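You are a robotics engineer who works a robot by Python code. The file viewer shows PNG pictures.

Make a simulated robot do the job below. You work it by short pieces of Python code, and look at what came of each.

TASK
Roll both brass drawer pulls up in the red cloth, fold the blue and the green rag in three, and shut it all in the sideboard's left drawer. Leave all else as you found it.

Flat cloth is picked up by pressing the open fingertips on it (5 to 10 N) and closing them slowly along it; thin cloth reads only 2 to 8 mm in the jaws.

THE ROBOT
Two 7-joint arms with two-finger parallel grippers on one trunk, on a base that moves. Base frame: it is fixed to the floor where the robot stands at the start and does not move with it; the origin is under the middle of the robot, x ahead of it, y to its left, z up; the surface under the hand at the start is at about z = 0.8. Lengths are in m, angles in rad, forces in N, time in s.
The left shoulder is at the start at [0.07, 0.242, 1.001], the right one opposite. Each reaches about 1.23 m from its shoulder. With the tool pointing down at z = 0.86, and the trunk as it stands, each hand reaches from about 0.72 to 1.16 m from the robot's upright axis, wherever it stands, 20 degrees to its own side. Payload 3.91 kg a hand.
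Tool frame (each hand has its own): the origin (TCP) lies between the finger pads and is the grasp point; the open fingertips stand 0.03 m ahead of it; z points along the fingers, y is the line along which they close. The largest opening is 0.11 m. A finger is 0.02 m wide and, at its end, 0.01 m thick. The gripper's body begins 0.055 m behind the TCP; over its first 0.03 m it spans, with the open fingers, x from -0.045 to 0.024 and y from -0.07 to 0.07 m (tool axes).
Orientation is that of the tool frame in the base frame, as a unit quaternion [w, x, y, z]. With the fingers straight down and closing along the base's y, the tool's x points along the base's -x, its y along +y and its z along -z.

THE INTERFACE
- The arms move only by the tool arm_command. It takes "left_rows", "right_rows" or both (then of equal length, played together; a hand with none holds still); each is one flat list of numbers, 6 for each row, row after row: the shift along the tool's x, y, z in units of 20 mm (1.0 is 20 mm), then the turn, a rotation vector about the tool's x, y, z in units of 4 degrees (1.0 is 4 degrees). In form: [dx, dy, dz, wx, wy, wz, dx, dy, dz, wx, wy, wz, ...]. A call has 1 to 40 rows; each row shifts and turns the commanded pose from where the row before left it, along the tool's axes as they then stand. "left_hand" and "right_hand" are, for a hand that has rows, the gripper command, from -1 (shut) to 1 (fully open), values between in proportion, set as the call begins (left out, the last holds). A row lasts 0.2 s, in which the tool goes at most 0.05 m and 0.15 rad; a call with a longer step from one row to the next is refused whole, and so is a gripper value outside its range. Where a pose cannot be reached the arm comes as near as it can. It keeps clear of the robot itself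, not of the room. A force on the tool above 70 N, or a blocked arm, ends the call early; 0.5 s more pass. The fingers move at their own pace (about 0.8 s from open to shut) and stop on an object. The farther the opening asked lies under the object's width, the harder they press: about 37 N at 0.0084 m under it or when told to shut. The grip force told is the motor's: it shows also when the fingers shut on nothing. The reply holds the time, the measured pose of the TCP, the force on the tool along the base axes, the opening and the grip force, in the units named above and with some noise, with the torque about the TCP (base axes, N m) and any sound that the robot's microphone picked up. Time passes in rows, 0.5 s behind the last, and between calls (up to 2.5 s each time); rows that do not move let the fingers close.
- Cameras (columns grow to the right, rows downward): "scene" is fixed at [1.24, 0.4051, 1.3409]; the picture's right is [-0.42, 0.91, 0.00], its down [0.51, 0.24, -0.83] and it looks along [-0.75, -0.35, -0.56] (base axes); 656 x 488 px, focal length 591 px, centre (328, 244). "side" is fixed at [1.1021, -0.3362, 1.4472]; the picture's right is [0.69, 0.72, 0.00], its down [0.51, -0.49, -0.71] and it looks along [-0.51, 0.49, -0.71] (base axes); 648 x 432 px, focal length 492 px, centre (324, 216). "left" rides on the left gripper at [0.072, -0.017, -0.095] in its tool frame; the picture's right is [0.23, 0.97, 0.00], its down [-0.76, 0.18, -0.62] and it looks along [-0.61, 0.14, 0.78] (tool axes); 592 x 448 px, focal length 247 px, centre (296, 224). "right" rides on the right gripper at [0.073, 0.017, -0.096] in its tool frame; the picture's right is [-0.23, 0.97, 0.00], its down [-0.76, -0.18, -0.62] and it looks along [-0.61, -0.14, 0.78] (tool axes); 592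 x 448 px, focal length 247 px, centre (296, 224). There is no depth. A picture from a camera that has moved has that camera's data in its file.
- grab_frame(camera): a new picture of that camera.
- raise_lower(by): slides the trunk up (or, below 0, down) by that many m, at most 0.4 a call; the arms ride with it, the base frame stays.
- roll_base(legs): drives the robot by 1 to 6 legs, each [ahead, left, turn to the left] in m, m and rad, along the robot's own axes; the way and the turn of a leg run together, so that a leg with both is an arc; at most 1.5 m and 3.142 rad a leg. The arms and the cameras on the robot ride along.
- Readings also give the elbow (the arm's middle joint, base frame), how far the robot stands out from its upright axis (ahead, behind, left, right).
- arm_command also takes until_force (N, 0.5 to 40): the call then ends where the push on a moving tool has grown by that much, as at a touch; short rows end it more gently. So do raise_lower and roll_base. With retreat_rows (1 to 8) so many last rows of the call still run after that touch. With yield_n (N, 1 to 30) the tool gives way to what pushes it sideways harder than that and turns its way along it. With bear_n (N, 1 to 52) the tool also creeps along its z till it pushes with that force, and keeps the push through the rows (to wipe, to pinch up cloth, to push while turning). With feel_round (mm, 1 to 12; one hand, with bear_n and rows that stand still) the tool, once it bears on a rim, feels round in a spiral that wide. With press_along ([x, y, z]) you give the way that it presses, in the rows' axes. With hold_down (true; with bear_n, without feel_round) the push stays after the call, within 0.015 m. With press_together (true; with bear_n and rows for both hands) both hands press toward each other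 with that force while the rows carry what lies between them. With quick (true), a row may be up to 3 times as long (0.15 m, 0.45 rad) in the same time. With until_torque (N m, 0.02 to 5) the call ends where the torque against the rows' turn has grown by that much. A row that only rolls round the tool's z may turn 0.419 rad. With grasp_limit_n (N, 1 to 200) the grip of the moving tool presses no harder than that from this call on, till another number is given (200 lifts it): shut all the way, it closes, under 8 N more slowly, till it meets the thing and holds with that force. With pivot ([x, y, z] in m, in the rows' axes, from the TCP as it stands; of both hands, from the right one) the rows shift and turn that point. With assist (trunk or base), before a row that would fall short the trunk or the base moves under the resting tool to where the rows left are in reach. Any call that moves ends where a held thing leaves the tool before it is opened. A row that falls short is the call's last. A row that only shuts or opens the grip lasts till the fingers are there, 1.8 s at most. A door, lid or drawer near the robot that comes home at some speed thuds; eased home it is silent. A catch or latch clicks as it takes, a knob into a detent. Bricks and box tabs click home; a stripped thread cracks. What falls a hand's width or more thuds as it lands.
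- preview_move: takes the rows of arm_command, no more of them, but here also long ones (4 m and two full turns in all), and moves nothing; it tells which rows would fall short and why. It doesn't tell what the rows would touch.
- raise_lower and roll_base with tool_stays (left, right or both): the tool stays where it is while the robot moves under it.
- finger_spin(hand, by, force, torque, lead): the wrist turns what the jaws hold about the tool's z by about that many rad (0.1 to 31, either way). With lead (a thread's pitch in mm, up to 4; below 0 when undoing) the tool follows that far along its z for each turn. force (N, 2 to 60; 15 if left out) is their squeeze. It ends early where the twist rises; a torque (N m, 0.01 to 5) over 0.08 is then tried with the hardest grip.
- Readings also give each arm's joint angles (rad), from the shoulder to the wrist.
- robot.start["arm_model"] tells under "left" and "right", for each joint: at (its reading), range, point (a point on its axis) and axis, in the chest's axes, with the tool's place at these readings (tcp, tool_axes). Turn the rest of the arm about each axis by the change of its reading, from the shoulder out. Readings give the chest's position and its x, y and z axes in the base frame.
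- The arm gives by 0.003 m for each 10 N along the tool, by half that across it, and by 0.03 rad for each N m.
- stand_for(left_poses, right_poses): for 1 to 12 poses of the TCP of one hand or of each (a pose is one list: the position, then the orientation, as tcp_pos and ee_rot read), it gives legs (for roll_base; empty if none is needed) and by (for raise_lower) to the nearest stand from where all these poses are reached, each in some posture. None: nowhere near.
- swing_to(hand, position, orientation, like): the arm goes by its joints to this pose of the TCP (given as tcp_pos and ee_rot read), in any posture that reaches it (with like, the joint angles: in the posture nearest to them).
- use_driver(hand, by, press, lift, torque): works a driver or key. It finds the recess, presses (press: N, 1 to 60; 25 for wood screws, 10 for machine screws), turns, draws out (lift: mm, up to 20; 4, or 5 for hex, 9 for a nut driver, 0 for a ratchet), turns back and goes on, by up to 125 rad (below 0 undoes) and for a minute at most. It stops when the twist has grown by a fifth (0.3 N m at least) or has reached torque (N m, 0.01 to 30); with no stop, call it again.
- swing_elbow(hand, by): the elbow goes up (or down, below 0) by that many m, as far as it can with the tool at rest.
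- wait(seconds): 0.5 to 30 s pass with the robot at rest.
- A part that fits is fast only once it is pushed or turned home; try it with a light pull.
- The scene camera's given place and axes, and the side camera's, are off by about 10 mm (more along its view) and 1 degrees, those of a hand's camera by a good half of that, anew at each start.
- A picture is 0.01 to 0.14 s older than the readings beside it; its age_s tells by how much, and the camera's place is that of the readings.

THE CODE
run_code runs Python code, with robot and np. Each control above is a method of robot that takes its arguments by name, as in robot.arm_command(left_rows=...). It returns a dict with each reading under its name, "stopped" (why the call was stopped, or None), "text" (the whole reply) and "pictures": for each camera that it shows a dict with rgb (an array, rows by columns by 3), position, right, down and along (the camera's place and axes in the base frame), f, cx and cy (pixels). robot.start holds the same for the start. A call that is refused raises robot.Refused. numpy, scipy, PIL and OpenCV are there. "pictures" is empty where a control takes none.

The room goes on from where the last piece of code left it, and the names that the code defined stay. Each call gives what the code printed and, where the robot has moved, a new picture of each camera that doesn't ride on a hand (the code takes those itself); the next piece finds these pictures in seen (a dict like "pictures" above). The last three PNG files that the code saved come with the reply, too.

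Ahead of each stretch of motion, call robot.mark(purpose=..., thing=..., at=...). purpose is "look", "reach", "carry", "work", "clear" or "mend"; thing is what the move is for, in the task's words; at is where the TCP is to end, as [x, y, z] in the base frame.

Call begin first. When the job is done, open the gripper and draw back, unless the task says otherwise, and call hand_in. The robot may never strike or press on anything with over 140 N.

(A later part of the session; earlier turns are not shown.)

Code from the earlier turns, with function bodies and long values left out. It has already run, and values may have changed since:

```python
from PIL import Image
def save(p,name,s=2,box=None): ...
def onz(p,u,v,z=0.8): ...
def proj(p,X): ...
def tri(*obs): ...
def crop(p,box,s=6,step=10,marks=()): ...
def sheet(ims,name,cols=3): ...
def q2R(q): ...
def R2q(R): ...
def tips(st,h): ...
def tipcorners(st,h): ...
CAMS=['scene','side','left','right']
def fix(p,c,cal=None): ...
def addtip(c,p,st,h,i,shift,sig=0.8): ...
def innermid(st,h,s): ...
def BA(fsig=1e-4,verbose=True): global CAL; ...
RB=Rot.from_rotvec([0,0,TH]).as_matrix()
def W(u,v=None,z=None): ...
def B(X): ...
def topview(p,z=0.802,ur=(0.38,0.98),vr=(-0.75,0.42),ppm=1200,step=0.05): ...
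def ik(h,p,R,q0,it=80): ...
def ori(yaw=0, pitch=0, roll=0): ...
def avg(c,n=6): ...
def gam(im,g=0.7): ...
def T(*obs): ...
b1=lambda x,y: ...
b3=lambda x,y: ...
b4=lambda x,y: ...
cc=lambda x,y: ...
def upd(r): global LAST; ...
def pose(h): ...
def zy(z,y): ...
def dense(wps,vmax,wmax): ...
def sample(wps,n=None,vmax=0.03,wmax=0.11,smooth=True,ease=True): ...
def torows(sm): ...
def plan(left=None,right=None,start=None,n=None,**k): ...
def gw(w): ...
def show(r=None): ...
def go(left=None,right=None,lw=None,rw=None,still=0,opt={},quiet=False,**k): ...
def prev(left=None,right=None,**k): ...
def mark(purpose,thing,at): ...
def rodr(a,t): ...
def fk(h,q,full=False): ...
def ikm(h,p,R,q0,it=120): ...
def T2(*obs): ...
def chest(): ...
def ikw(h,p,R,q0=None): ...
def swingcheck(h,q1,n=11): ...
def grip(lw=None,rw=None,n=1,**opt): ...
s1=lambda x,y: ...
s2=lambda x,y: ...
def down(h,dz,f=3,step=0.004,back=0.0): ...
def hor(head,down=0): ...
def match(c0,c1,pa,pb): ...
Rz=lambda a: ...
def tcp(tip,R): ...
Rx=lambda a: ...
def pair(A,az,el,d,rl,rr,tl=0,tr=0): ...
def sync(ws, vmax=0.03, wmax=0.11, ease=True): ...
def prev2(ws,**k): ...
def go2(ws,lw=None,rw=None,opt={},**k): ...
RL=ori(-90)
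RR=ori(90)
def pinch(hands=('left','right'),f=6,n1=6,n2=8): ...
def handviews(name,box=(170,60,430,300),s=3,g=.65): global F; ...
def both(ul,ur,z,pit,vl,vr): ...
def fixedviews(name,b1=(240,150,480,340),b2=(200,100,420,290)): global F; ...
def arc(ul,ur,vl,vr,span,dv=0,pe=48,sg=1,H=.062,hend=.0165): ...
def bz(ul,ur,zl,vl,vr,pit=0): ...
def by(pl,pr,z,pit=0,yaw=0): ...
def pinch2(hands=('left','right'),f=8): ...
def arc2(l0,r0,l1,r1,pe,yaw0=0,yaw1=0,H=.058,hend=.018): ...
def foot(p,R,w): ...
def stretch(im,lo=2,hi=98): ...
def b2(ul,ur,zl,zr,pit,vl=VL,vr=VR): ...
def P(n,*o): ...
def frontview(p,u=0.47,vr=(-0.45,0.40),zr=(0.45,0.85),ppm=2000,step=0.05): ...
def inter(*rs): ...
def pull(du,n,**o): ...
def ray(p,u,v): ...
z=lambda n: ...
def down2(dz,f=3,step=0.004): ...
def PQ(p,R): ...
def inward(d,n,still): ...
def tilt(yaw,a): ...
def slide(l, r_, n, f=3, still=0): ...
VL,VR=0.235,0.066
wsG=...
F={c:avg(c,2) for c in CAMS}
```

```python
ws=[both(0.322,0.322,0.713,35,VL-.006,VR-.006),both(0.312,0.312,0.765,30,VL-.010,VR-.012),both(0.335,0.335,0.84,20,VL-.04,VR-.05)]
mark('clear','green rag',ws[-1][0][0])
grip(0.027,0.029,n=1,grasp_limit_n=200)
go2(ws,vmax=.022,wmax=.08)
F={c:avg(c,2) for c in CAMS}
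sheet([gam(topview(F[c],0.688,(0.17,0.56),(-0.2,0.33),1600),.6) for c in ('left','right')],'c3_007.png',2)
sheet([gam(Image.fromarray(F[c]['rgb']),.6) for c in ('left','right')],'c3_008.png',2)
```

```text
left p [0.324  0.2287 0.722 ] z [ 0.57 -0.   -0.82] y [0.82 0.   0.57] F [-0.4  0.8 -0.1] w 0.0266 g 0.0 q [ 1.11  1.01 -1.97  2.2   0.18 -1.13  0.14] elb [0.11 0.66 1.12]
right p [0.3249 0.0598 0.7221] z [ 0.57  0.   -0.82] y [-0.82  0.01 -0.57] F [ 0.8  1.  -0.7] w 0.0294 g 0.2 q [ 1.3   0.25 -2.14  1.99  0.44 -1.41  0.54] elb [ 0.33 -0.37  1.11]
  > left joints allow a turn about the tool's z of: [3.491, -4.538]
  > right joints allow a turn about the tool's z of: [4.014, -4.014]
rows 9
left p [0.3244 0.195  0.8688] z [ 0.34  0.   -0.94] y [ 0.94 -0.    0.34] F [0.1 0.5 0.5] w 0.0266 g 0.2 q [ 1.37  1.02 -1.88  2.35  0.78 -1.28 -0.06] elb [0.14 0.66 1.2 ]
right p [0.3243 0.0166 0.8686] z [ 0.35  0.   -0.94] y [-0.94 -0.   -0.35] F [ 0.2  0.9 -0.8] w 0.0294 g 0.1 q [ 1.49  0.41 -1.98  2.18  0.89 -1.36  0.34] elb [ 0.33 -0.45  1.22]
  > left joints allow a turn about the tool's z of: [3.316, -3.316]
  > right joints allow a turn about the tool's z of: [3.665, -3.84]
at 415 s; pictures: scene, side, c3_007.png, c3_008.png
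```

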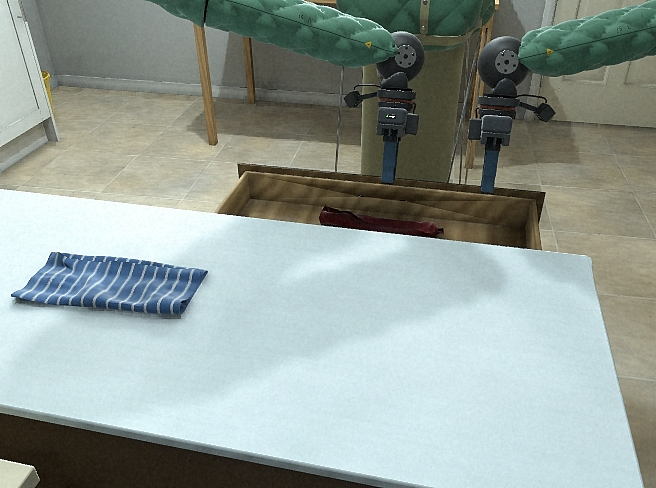

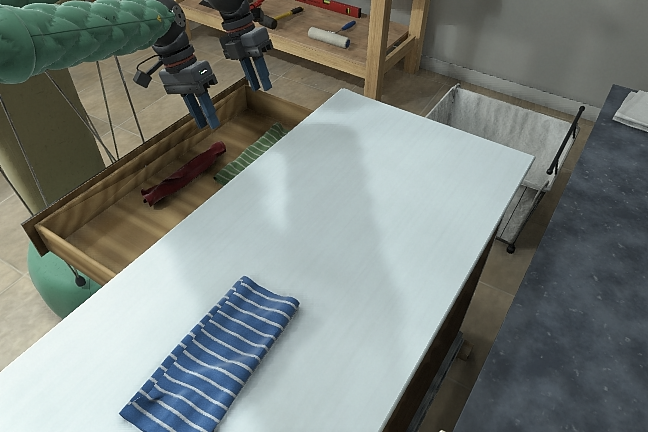

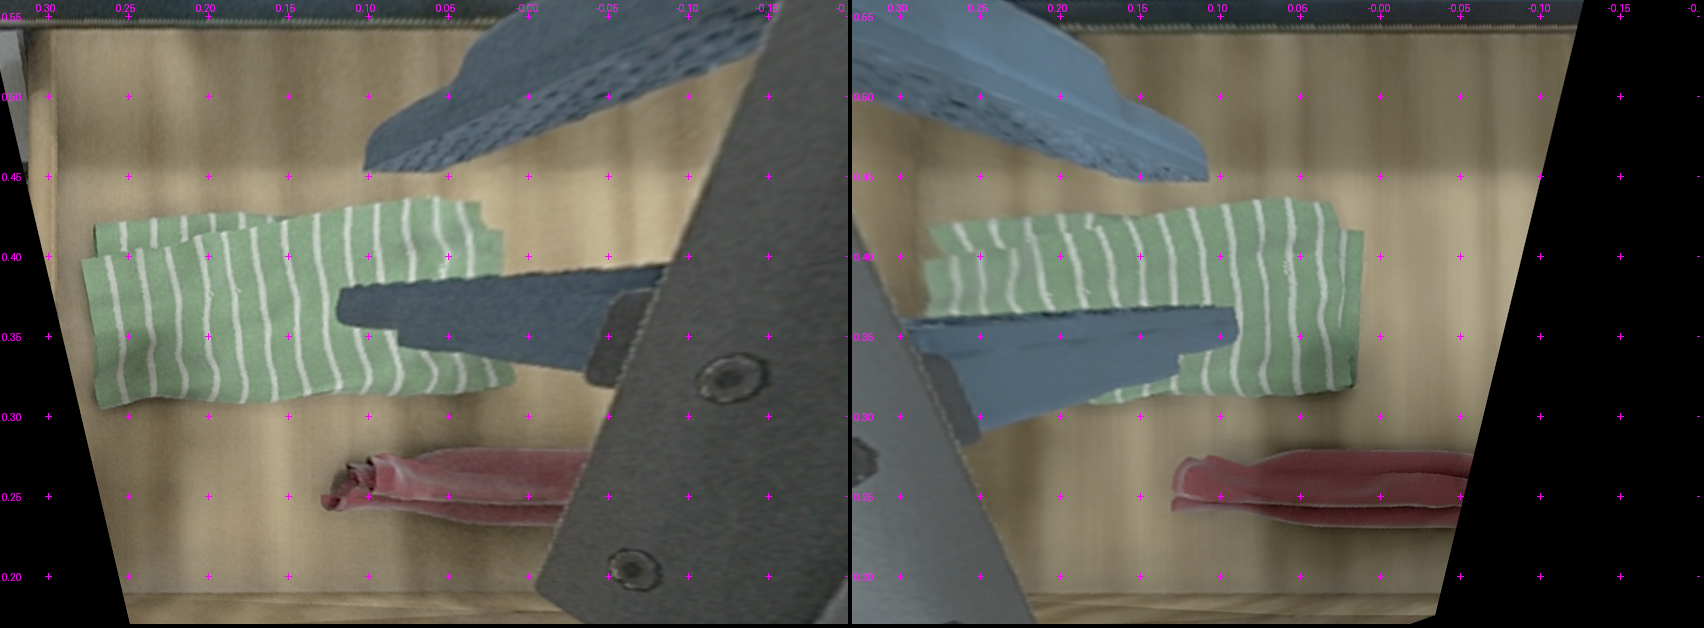

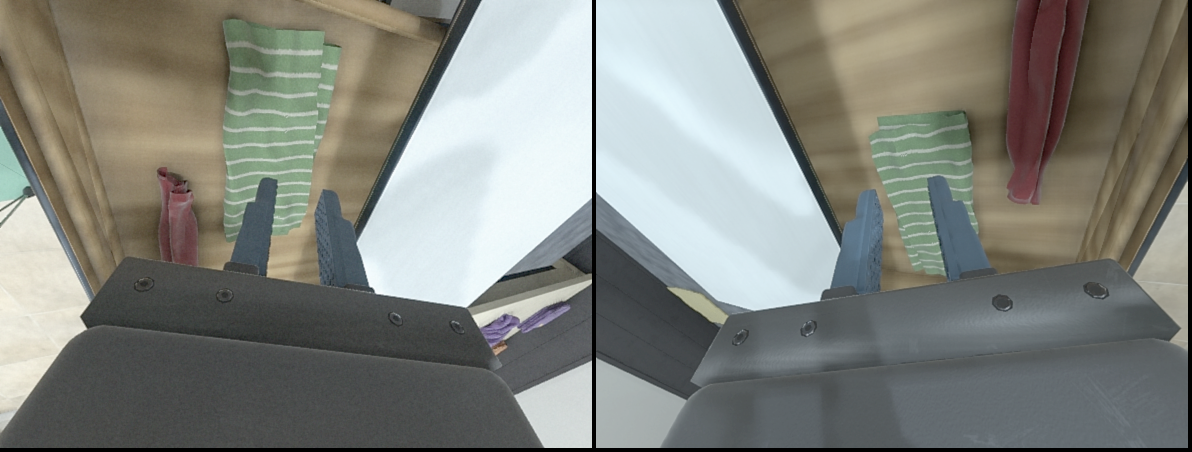

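```python
F={c:avg(c,4) for c in ('scene','side')}
sheet([gam(topview(F[c],0.805,(0.58,0.80),(-0.55,-0.17),2400),.8) for c in ('scene','side')],'c3_009.png',2)
RLb=Rz(2.0)@RL; RRb=Rz(2.0)@RR
wsB=[both(0.48,0.49,0.868,8,0.0,-0.19),(tcp((0.685,-0.245,0.848),RLb),tcp((0.693,-0.445,0.848),RRb)),(tcp((0.697,-0.257,0.820),RLb),tcp((0.705,-0.458,0.820),RRb))]
prev2(wsB,vmax=.04)
for h,k in(('left',0),('right',1)):
    print(h,ikw(h,*wsB[-1][k]))
```

```text
18 rows; tip distance [0.178 0.201] every row is in reach
left (array([ 1.3226, -0.1874, -1.6005,  0.6174,  1.4133, -1.3822, -0.7015]), np.float64(2.801101491305171e-16), np.float64(0.21398523458085583), np.int64(2))
right (array([ 1.3483,  0.728 , -1.6348,  1.0979,  1.5171, -1.3059, -1.2342]), np.float64(5.386057120369152e-16), np.float64(0.7012244281493094), np.int64(6))
at 415 s; pictures: scene, side, c3_009.png
```

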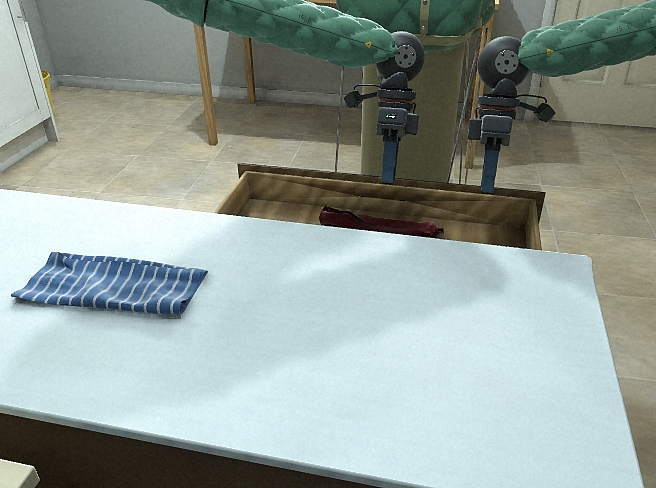

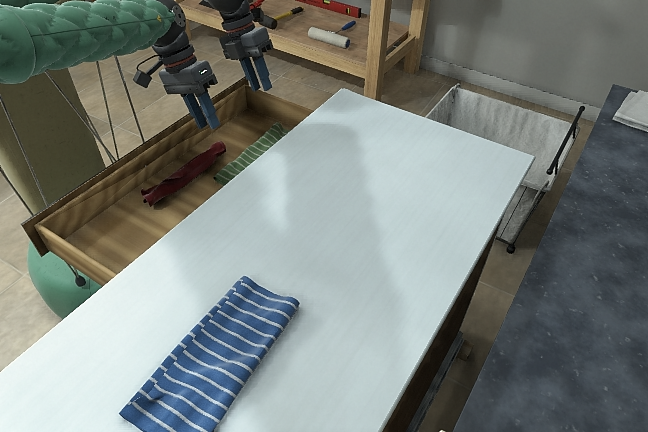

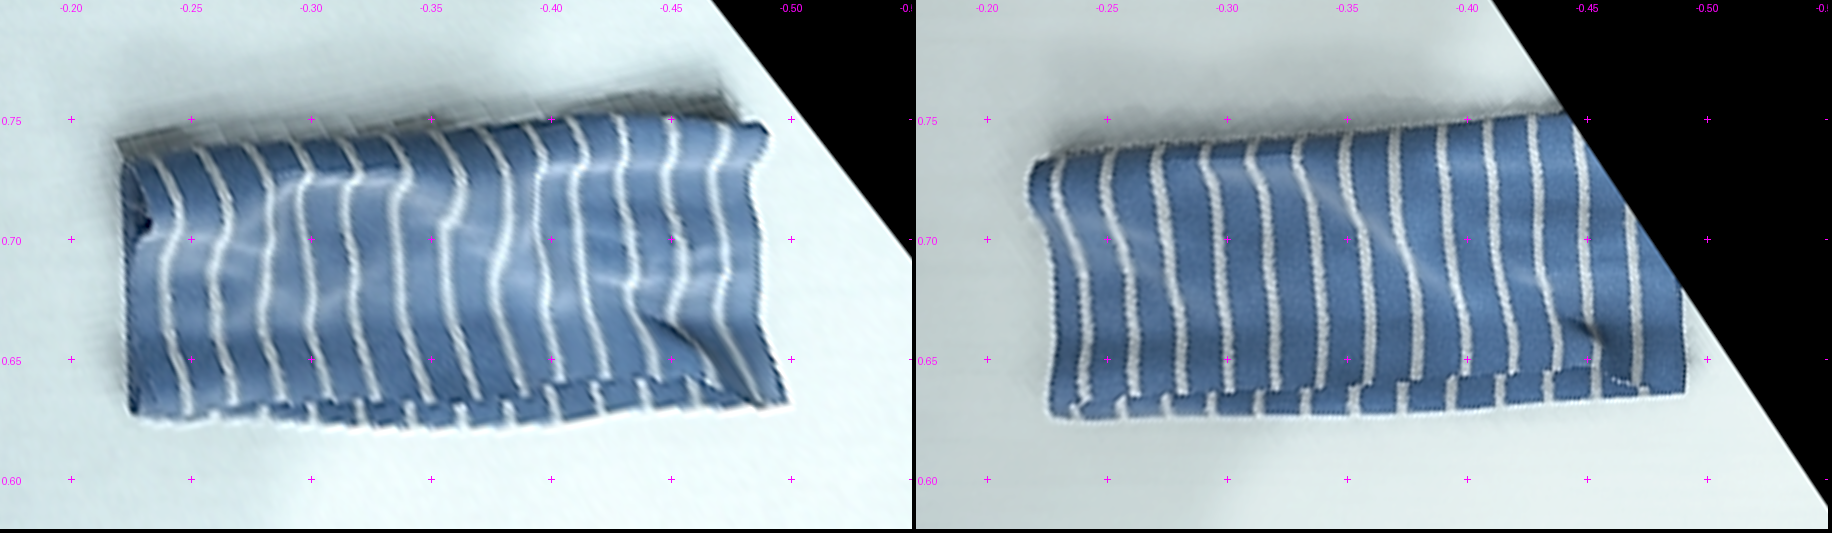

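```python
wsB=[both(0.48,0.49,0.868,8,0.0,-0.19),(tcp((0.678,-0.243,0.850),RLb),tcp((0.686,-0.443,0.850),RRb)),(tcp((0.691,-0.255,0.812),RLb),tcp((0.699,-0.459,0.812),RRb))]
mark('reach','blue rag',wsB[-1][0][0])
go2(wsB,lw=0.027,rw=0.027,vmax=.04)
r=down2(0.012,f=2.5)
handviews('c3_010.png',box=(140,40,460,300),s=2.5)
```

```text
rows 18
left p [ 0.6936 -0.2557  0.8408] z [-0.  0. -1.] y [ 1.    0.04 -0.  ] F [-0.6  0.6  0.4] w 0.0266 g 0.1 q [ 1.34 -0.14 -1.64  0.72  1.43 -1.37 -0.64] elb [0.35 0.11 1.15]
right p [ 0.6974 -0.4614  0.8404] z [-0.    0.01 -1.  ] y [-1.   -0.04  0.  ] F [ 0.4  0.5 -0.3] w 0.0266 g 0.1 q [ 1.49  0.74 -1.9   1.17  1.66 -1.18 -1.2 ] elb [ 0.24 -0.61  1.23]
  > left joints allow a turn about the tool's z of: [2.269, -3.665]
  > right joints allow a turn about the tool's z of: [4.189, -1.745]
STOPPED stopped in row 3 (right hand): the force on the tool changed by as much as was asked; the commanded pose now lies on the row's line, as far along as the tool got
left p [ 0.6932 -0.2547  0.8337] z [ 0.  0. -1.] y [1.   0.04 0.  ] F [-0.8  0.7  0.1] w 0.0266 g 0.0 q [ 1.33 -0.14 -1.63  0.72  1.42 -1.37 -0.64] elb [0.35 0.1  1.14]
right p [ 0.6977 -0.4618  0.8335] z [-0.    0.01 -1.  ] y [-1.   -0.03  0.  ] F [0.2 0.6 2.2] w 0.0266 g 0.0 q [ 1.5   0.74 -1.92  1.16  1.68 -1.17 -1.2 ] elb [ 0.24 -0.6   1.22]
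  > left joints allow a turn about the tool's z of: [2.269, -3.665]
  > right joints allow a turn about the tool's z of: [4.189, -1.745]
  > stopped in row 3 (right hand): the force on the tool changed by as much as was asked; the commanded pose now lies on the row's line, as far along as the tool got
at 421 s; pictures: scene, side, c3_010.png
```

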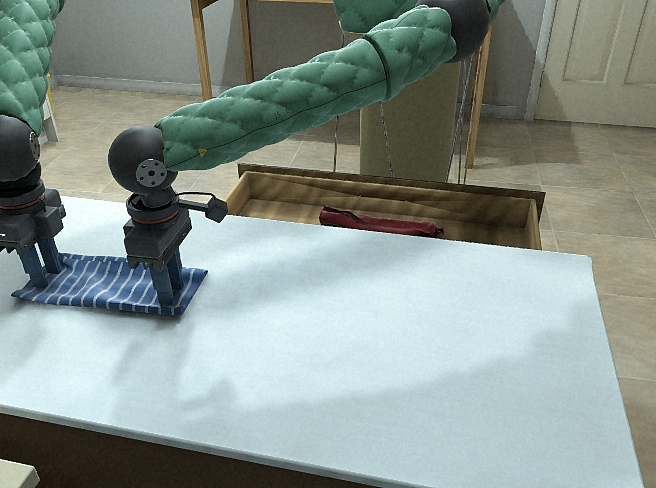

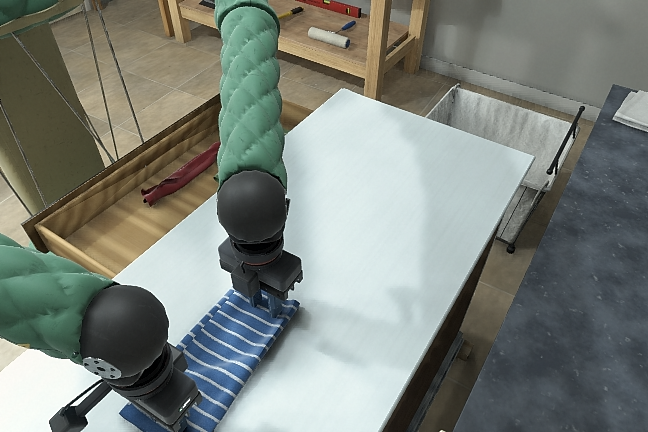

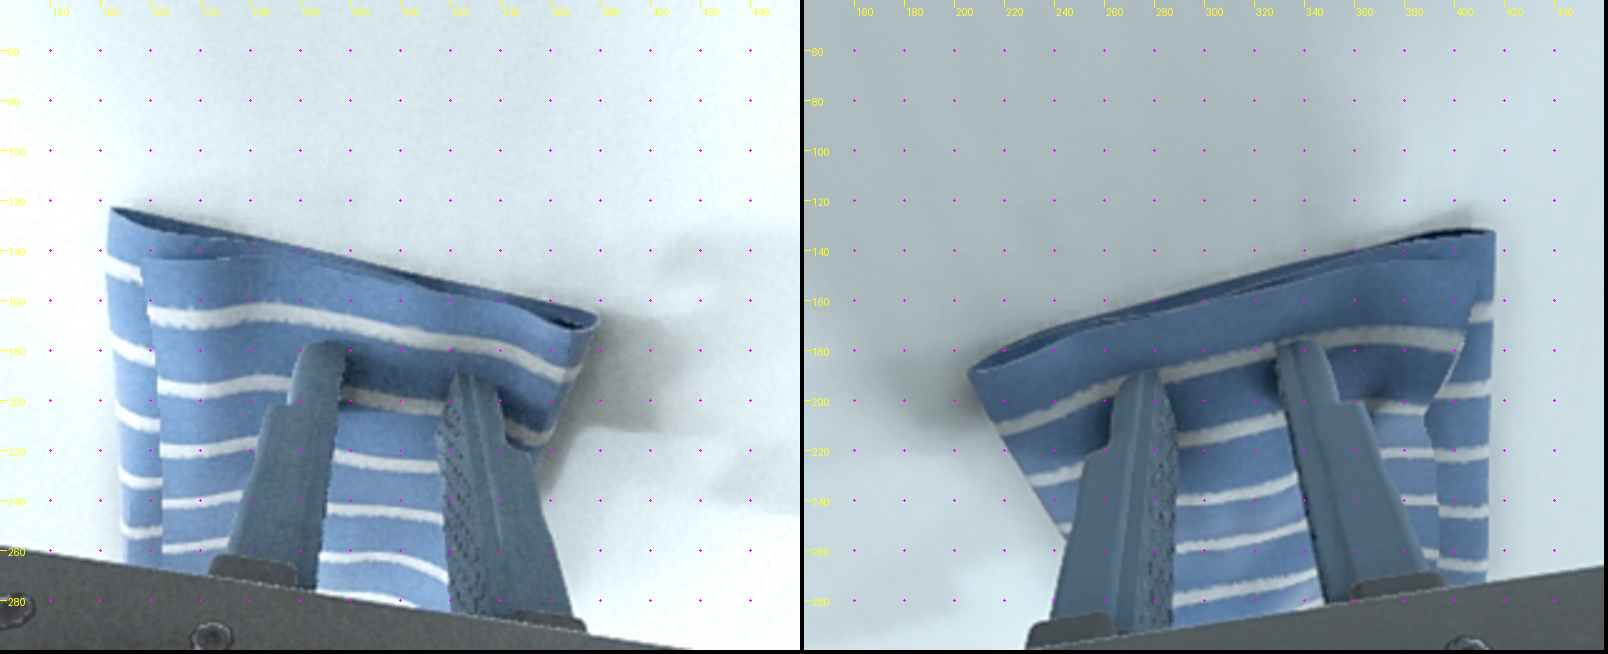

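```python
sheet([gam(topview(F[c],0.802,(0.60,0.78),(-0.52,-0.19),2400,0.02),.8) for c in ('left','right')],'c3_011.png',2)
```

```text
at 421 s; pictures: c3_011.png
```

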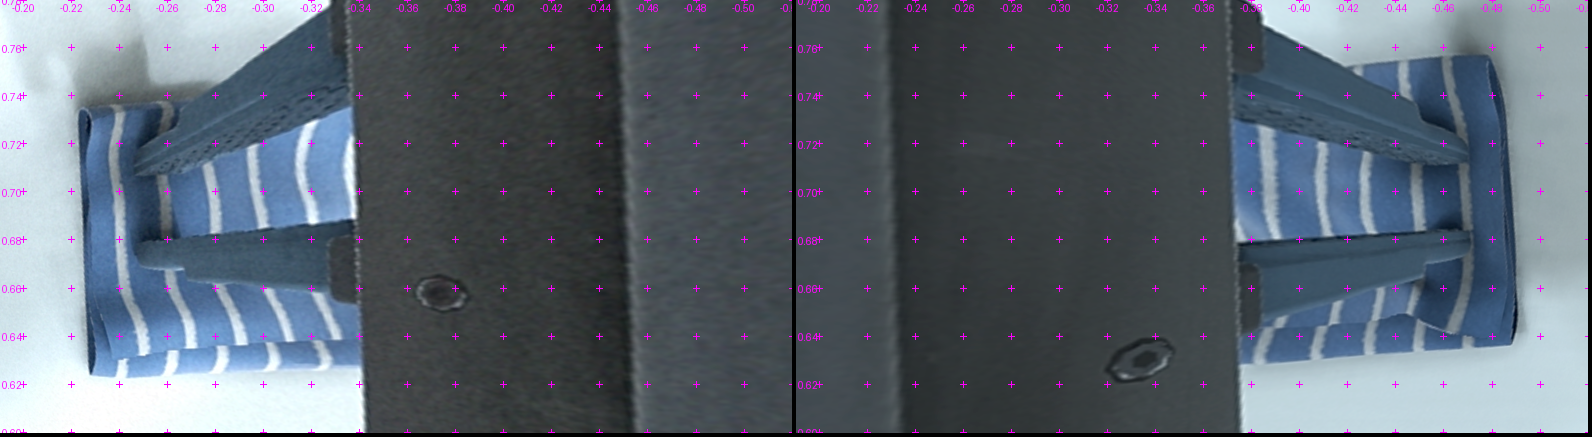

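```python
mark('carry','blue rag',(0.4867,-0.060,0.8326))
r=upd(robot.arm_command(**z(4),bear_n=3));show(r)
r=slide((0.4867,-0.060,-90.8),(0.4797,-0.2675,88.6),20)
handviews('c3_012.png',box=(140,40,460,300),s=2.5)
sheet([gam(topview(F[c],0.802,(0.39,0.57),(-0.33,0.0),2400,0.02),.8) for c in CAMS],'c3_013.png',2)
```

```text
left p [ 0.6942 -0.2552  0.8323] z [ 0.    0.01 -1.  ] y [1.   0.04 0.  ] F [-0.6  1.3  3. ] w 0.0266 g 0.1 q [ 1.33 -0.15 -1.63  0.7   1.42 -1.36 -0.65] elb [0.34 0.1  1.14]
right p [ 0.6975 -0.4618  0.8334] z [ 0.  0. -1.] y [-1.   -0.04 -0.  ] F [1.  0.6 2.6] w 0.0266 g 0.1 q [ 1.5   0.74 -1.92  1.16  1.68 -1.17 -1.21] elb [ 0.24 -0.6   1.22]
  > left joints allow a turn about the tool's z of: [2.269, -3.665]
  > right joints allow a turn about the tool's z of: [4.189, -1.745]
left p [ 0.4855 -0.0601  0.8325] z [ 0.01 -0.   -1.  ] y [ 1.   -0.01  0.01] F [ 0.5 -0.1  2.8] w 0.0266 g 0.1 q [ 1.28  0.43 -1.66  1.7   1.27 -1.4  -0.26] elb [0.32 0.41 1.12]
right p [ 0.4806 -0.2662  0.8333] z [-0. -0. -1.] y [-1.    0.03  0.  ] F [0.5 0.1 2.5] w 0.0266 g 0.1 q [ 1.49  0.83 -1.93  1.85  1.39 -1.19 -0.49] elb [ 0.21 -0.64  1.23]
  > left joints allow a turn about the tool's z of: [2.618, -3.665]
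  > right joints allow a turn about the tool's z of: [3.491, -2.443]
at 426 s; pictures: scene, side, c3_012.png, c3_013.png
```

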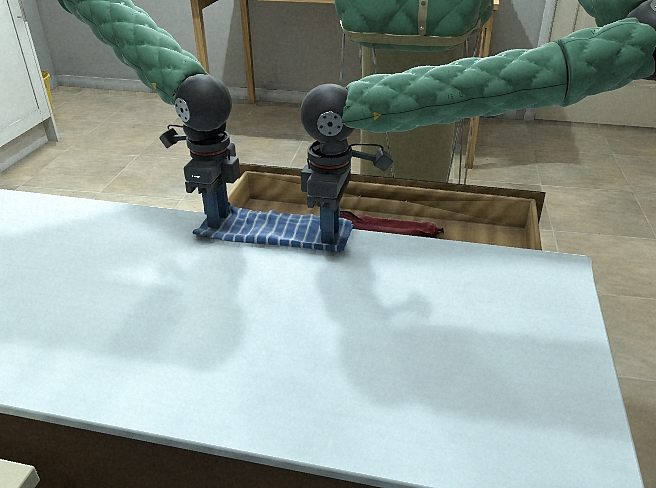

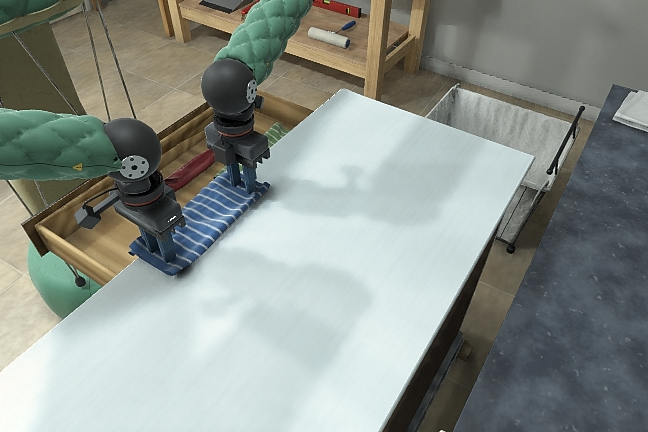

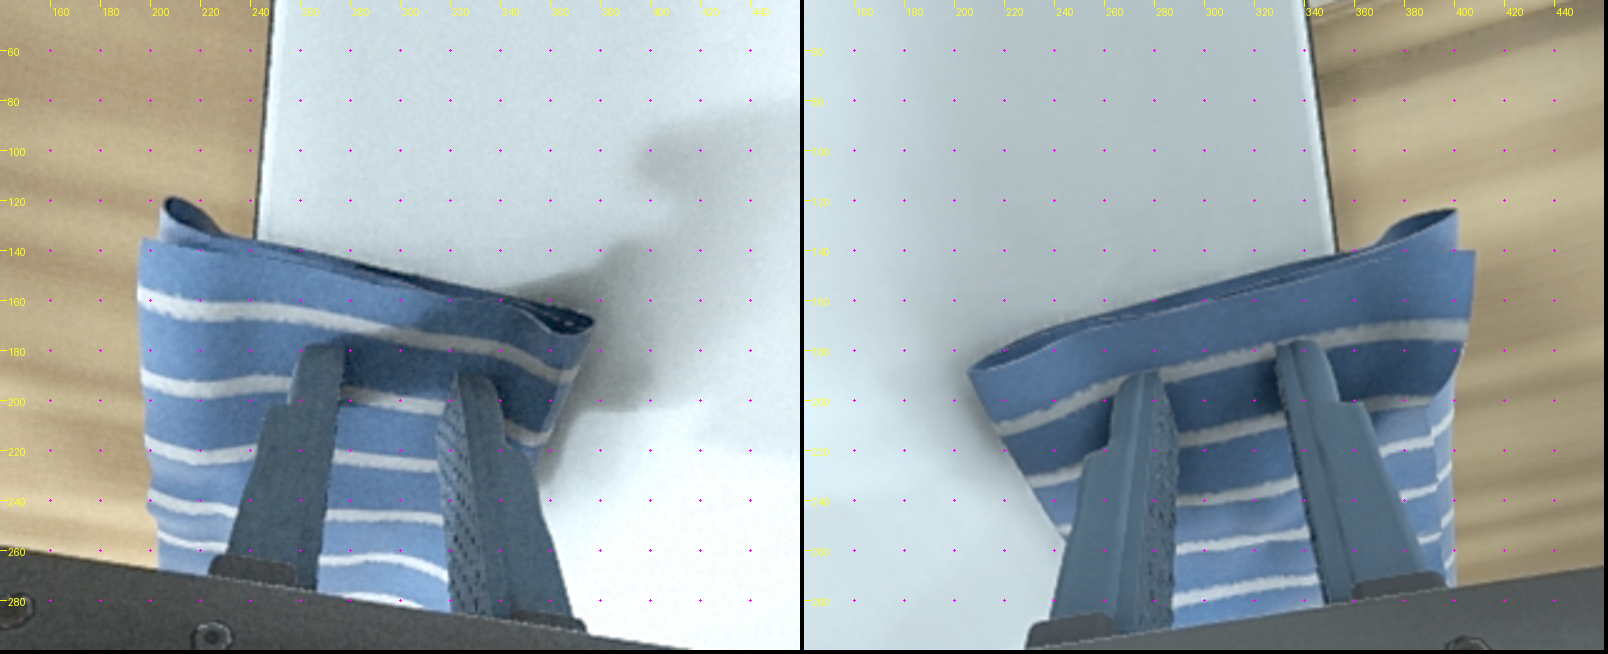

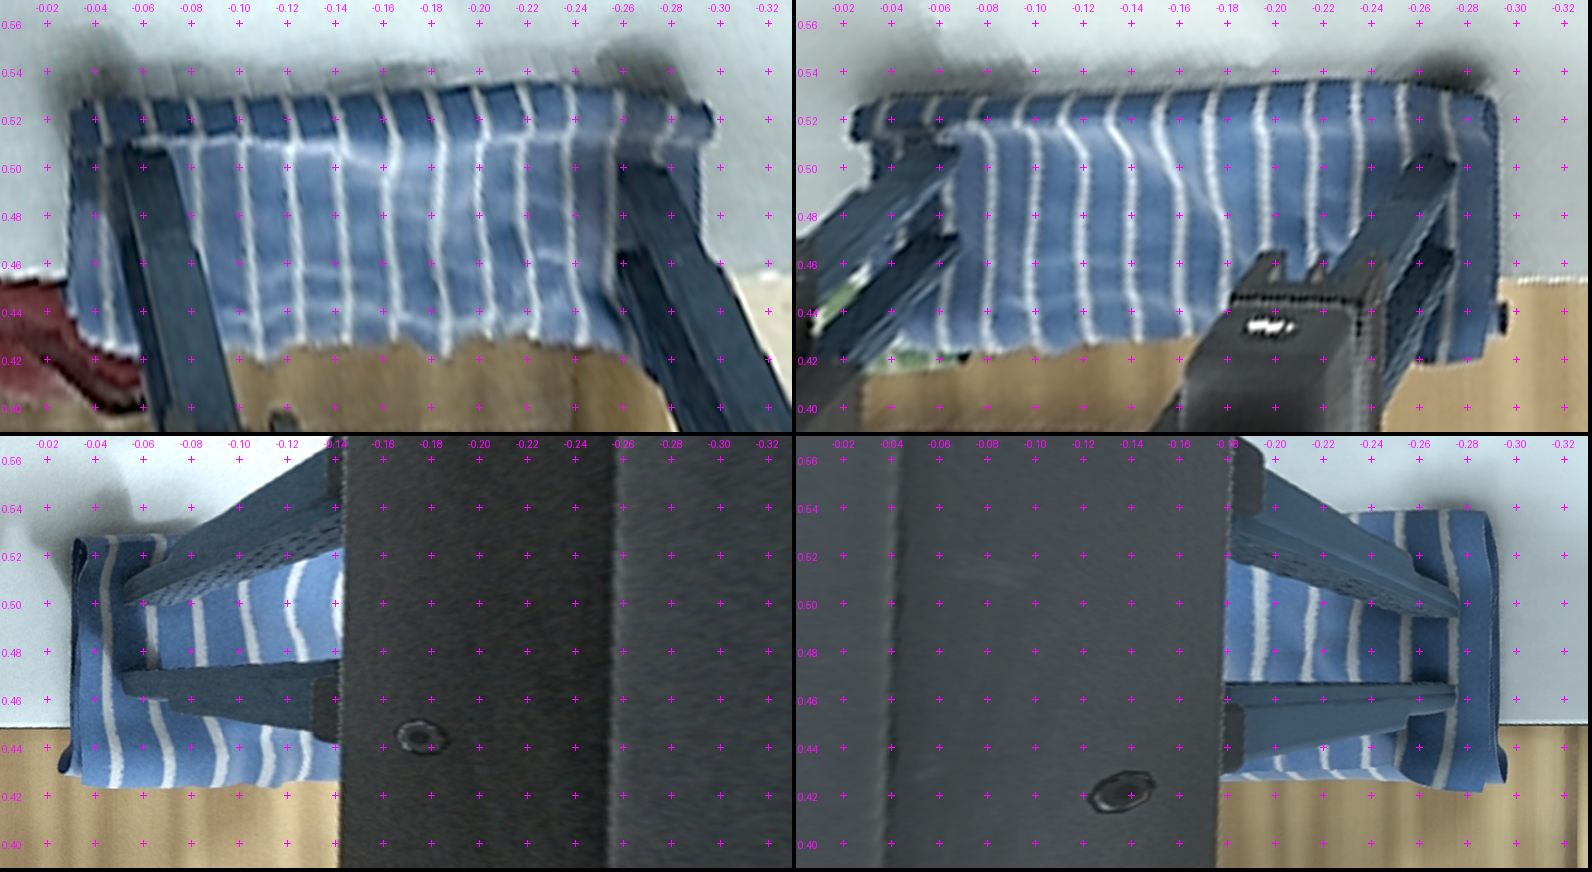

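```python
BL,BR=-0.070,-0.250
ws0=[both(0.484,0.479,0.826,0,-0.061,-0.265)]
ws1=[both(0.437,0.435,0.843,33,-0.066,-0.258),both(0.398,0.398,0.824,61,BL,BR),both(0.402,0.402,0.801,72,BL,BR)]
prev2(ws0+ws1)
mark('reach','blue rag',ws1[-1][0][0])
go2(ws0,vmax=.015)
go2(ws1,lw=0.06,rw=0.06,vmax=.028,wmax=.125)
handviews('c3_014.png')
```

```text
14 rows; tip distance [0.18  0.206] every row is in reach
rows 2
left p [ 0.4843 -0.059   0.8553] z [ 0.  0. -1.] y [ 1. -0.  0.] F [-0.3  0.6 -0.5] w 0.0266 g 0.1 q [ 1.3   0.44 -1.64  1.73  1.29 -1.43 -0.24] elb [0.32 0.41 1.13]
right p [ 0.478  -0.263   0.8555] z [ 0.  0. -1.] y [-1. -0. -0.] F [ 0.1  0.8 -0.7] w 0.0266 g 0.1 q [ 1.52  0.84 -1.92  1.88  1.4  -1.2  -0.51] elb [ 0.21 -0.65  1.24]
  > left joints allow a turn about the tool's z of: [2.793, -3.665]
  > right joints allow a turn about the tool's z of: [3.491, -2.443]
rows 12
left p [ 0.3729 -0.0698  0.8107] z [ 0.95  0.   -0.31] y [ 0.31 -0.01  0.95] F [-0.8  0.5  0.1] w 0.0598 g 0.0 q [ 1.22  0.35 -2.09  2.05 -0.22 -1.77  0.46] elb [0.31 0.37 1.07]
right p [ 0.3728 -0.2506  0.8099] z [ 0.95 -0.   -0.31] y [-0.31 -0.   -0.95] F [ 2.4  1.3 -1.8] w 0.0595 g 0.1 q [ 1.12  0.95 -2.02  2.21 -0.52 -1.37  0.39] elb [ 0.12 -0.69  1.11]
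  > left joints allow a turn about the tool's z of: [4.014, -3.84]
  > right joints allow a turn about the tool's z of: [4.538, -3.665]
at 431 s; pictures: scene, side, c3_014.png
```

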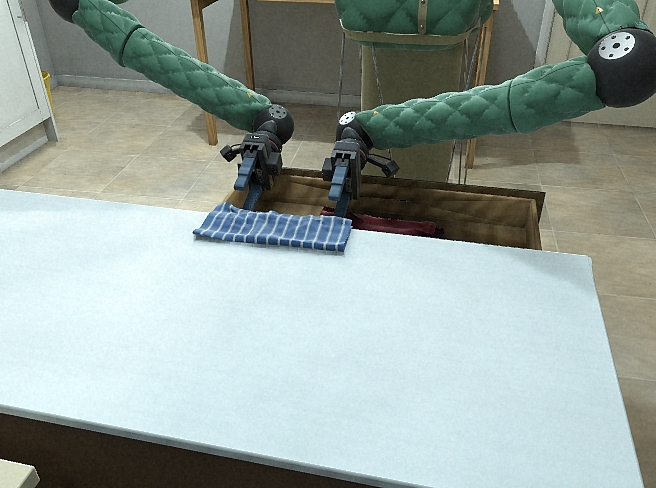

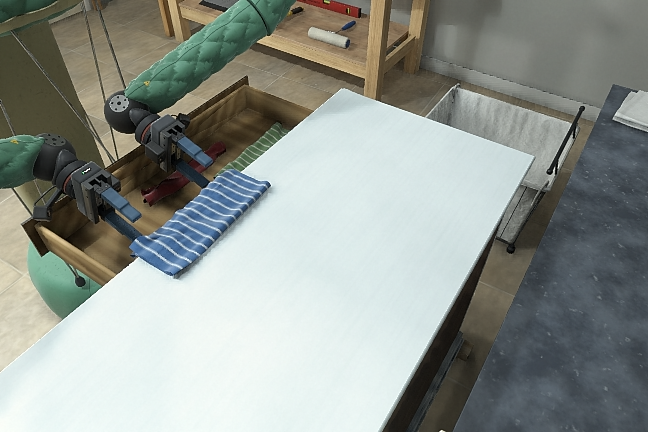

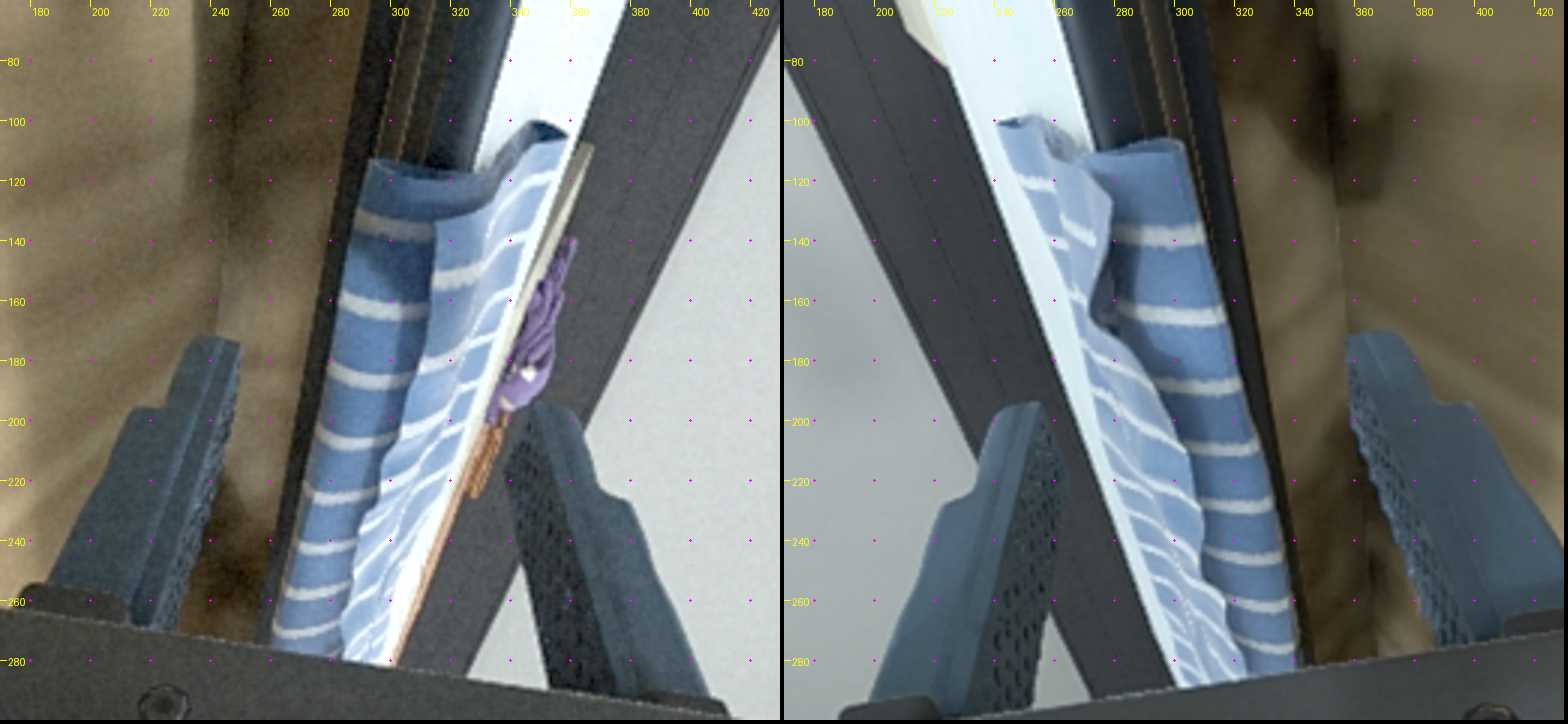

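```python
def onu(p,px,py,u):
    o,d=ray(p,px,py);o=B(o);d=RB.T@d;return o+d*(u-o[0])/d[0]
for c,pts in(('left',[(293,113),(283,160),(279,185),(275,205),(271,222),(314,134),(310,170),(304,200)]),('right',[(303,108),(315,163),(321,187),(326,208),(331,226),(279,128),(272,165),(293,190),(304,210)])):
    for q in pts: print(c,q,onu(F[c],*q,0.428).round(4))
```

```text
left (293, 113) [ 0.428  -0.0305  0.78  ]
left (283, 160) [ 0.428  -0.0628  0.7796]
left (279, 185) [ 0.428  -0.0832  0.7805]
left (275, 205) [ 0.428  -0.102   0.7805]
left (271, 222) [ 0.428  -0.1201  0.7801]
left (314, 134) [ 0.428  -0.0387  0.7965]
left (310, 170) [ 0.428  -0.0631  0.8003]
left (304, 200) [ 0.428  -0.0879  0.8021]
right (303, 108) [ 0.428  -0.2935  0.7841]
right (315, 163) [ 0.428  -0.2574  0.7835]
right (321, 187) [ 0.428  -0.2379  0.7826]
right (326, 208) [ 0.428  -0.2186  0.7819]
right (331, 226) [ 0.428  -0.1996  0.7806]
right (279, 128) [ 0.428  -0.287   0.8013]
right (272, 165) [ 0.428  -0.2664  0.8121]
right (293, 190) [ 0.428  -0.2437  0.8032]
right (304, 210) [ 0.428  -0.2243  0.7992]
at 431 s; pictures: none, as the robot has not moved
```

```python
ws=[both(0.425,0.425,0.798,72,BL,BR),both(0.445,0.445,0.8015,72,BL,BR)]
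mark('reach','blue rag',ws[-1][0][0])
go2(ws,vmax=.016)
grip(0,0,n=1,grasp_limit_n=20)
F={c:avg(c,2) for c in CAMS}
sheet([gam(crop(F['left'],(245,85,375,235),6,10),.65),gam(crop(F['right'],(225,80,355,230),6,10),.65)],'c3_015.png',2)
```

```text
rows 4
left p [ 0.4164 -0.0703  0.8103] z [ 0.95  0.01 -0.31] y [0.31 0.01 0.95] F [-0.7  0.7 -0.1] w 0.0598 g 0.1 q [ 1.23  0.36 -2.07  1.98 -0.19 -1.69  0.46] elb [0.32 0.38 1.08]
right p [ 0.4169 -0.2495  0.8109] z [ 0.95 -0.   -0.31] y [-0.31  0.   -0.95] F [ 2.4  1.4 -2.2] w 0.0595 g 0.0 q [ 1.15  0.93 -2.    2.14 -0.47 -1.31  0.4 ] elb [ 0.14 -0.68  1.11]
  > left joints allow a turn about the tool's z of: [4.014, -3.84]
  > right joints allow a turn about the tool's z of: [4.538, -3.665]
left p [ 0.4164 -0.0703  0.8115] z [ 0.95  0.   -0.31] y [0.31 0.   0.95] F [-2.1  0.3  3.7] w 0.0035 g 19.6 q [ 1.23  0.36 -2.06  1.98 -0.19 -1.69  0.46] elb [0.32 0.38 1.08]
right p [ 0.417  -0.2494  0.812 ] z [ 0.95  0.   -0.31] y [-0.31  0.01 -0.95] F [2.8 0.9 1.1] w 0.0038 g 19.5 q [ 1.15  0.93 -1.99  2.14 -0.46 -1.31  0.4 ] elb [ 0.14 -0.68  1.11]
  > left joints allow a turn about the tool's z of: [4.014, -3.84]
  > right joints allow a turn about the tool's z of: [4.538, -3.665]
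at 435 s; pictures: scene, side, c3_015.png
```

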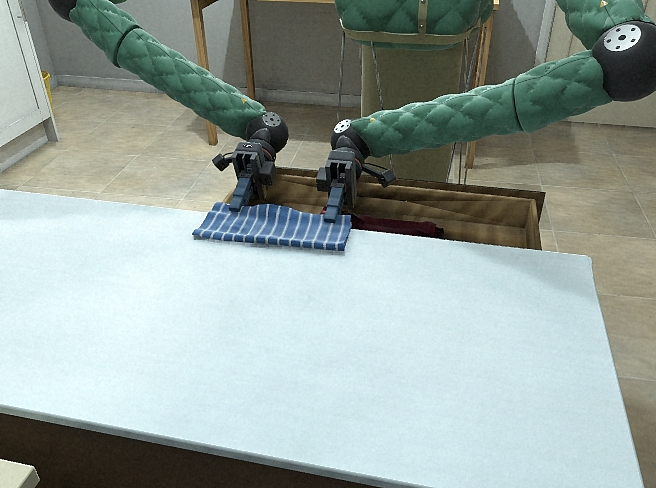

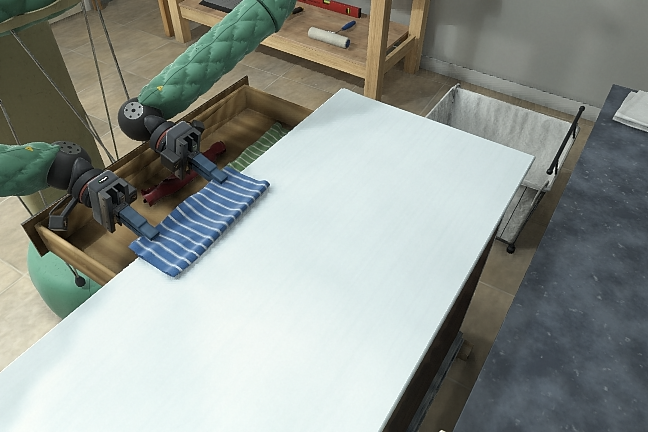

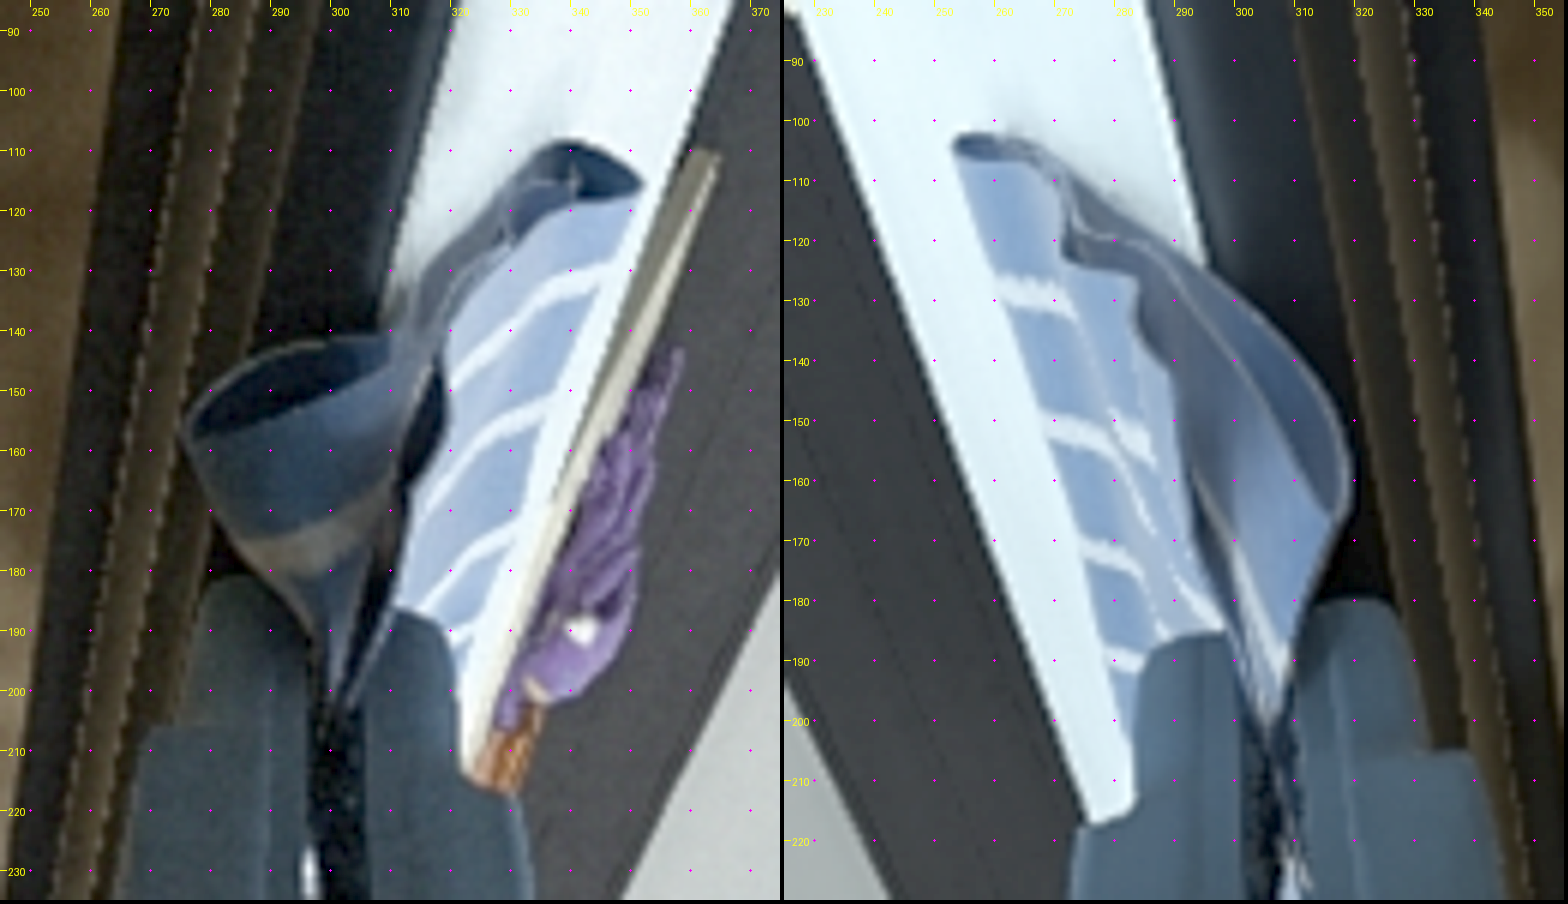

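```python
wsG=[both(0.428,0.428,0.800,72,BL,BR),both(0.412,0.412,0.772,65,BL+.001,BR+.001),both(0.398,0.398,0.740,56,BL+.003,BR+.003),both(0.378,0.378,0.714,45,BL+.005,BR+.005),both(0.340,0.340,0.698,35,BL+.005,BR+.005)]
prev2(wsG,vmax=.013,wmax=.07)
mark('carry','blue rag',wsG[-1][0][0])
go2(wsG,vmax=.013,wmax=.07)
F={c:avg(c,2) for c in CAMS}
sheet([gam(crop(F[c],(120,30,470,330),2.5,20),.6) for c in ('left','right')],'c3_016.png',2)
```

```text
13 rows; tip distance [0.179 0.18 ] every row is in reach
rows 13
left p [ 0.3229 -0.0652  0.7223] z [ 0.57  0.   -0.82] y [0.82 0.   0.57] F [-0.3  0.2  0.4] w 0.0035 g 18.8 q [ 1.14  0.41 -1.98  2.03  0.34 -1.47  0.36] elb [0.29 0.4  1.05]
right p [ 0.3228 -0.2459  0.7219] z [ 0.57  0.   -0.82] y [-0.82 -0.   -0.57] F [ 1.   1.4 -0.6] w 0.0035 g 19.1 q [ 1.19  0.92 -2.06  2.19  0.18 -1.16  0.21] elb [ 0.14 -0.68  1.12]
  > left joints allow a turn about the tool's z of: [4.014, -4.014]
  > right joints allow a turn about the tool's z of: [4.538, -3.491]
at 438 s; pictures: scene, side, c3_016.png
```

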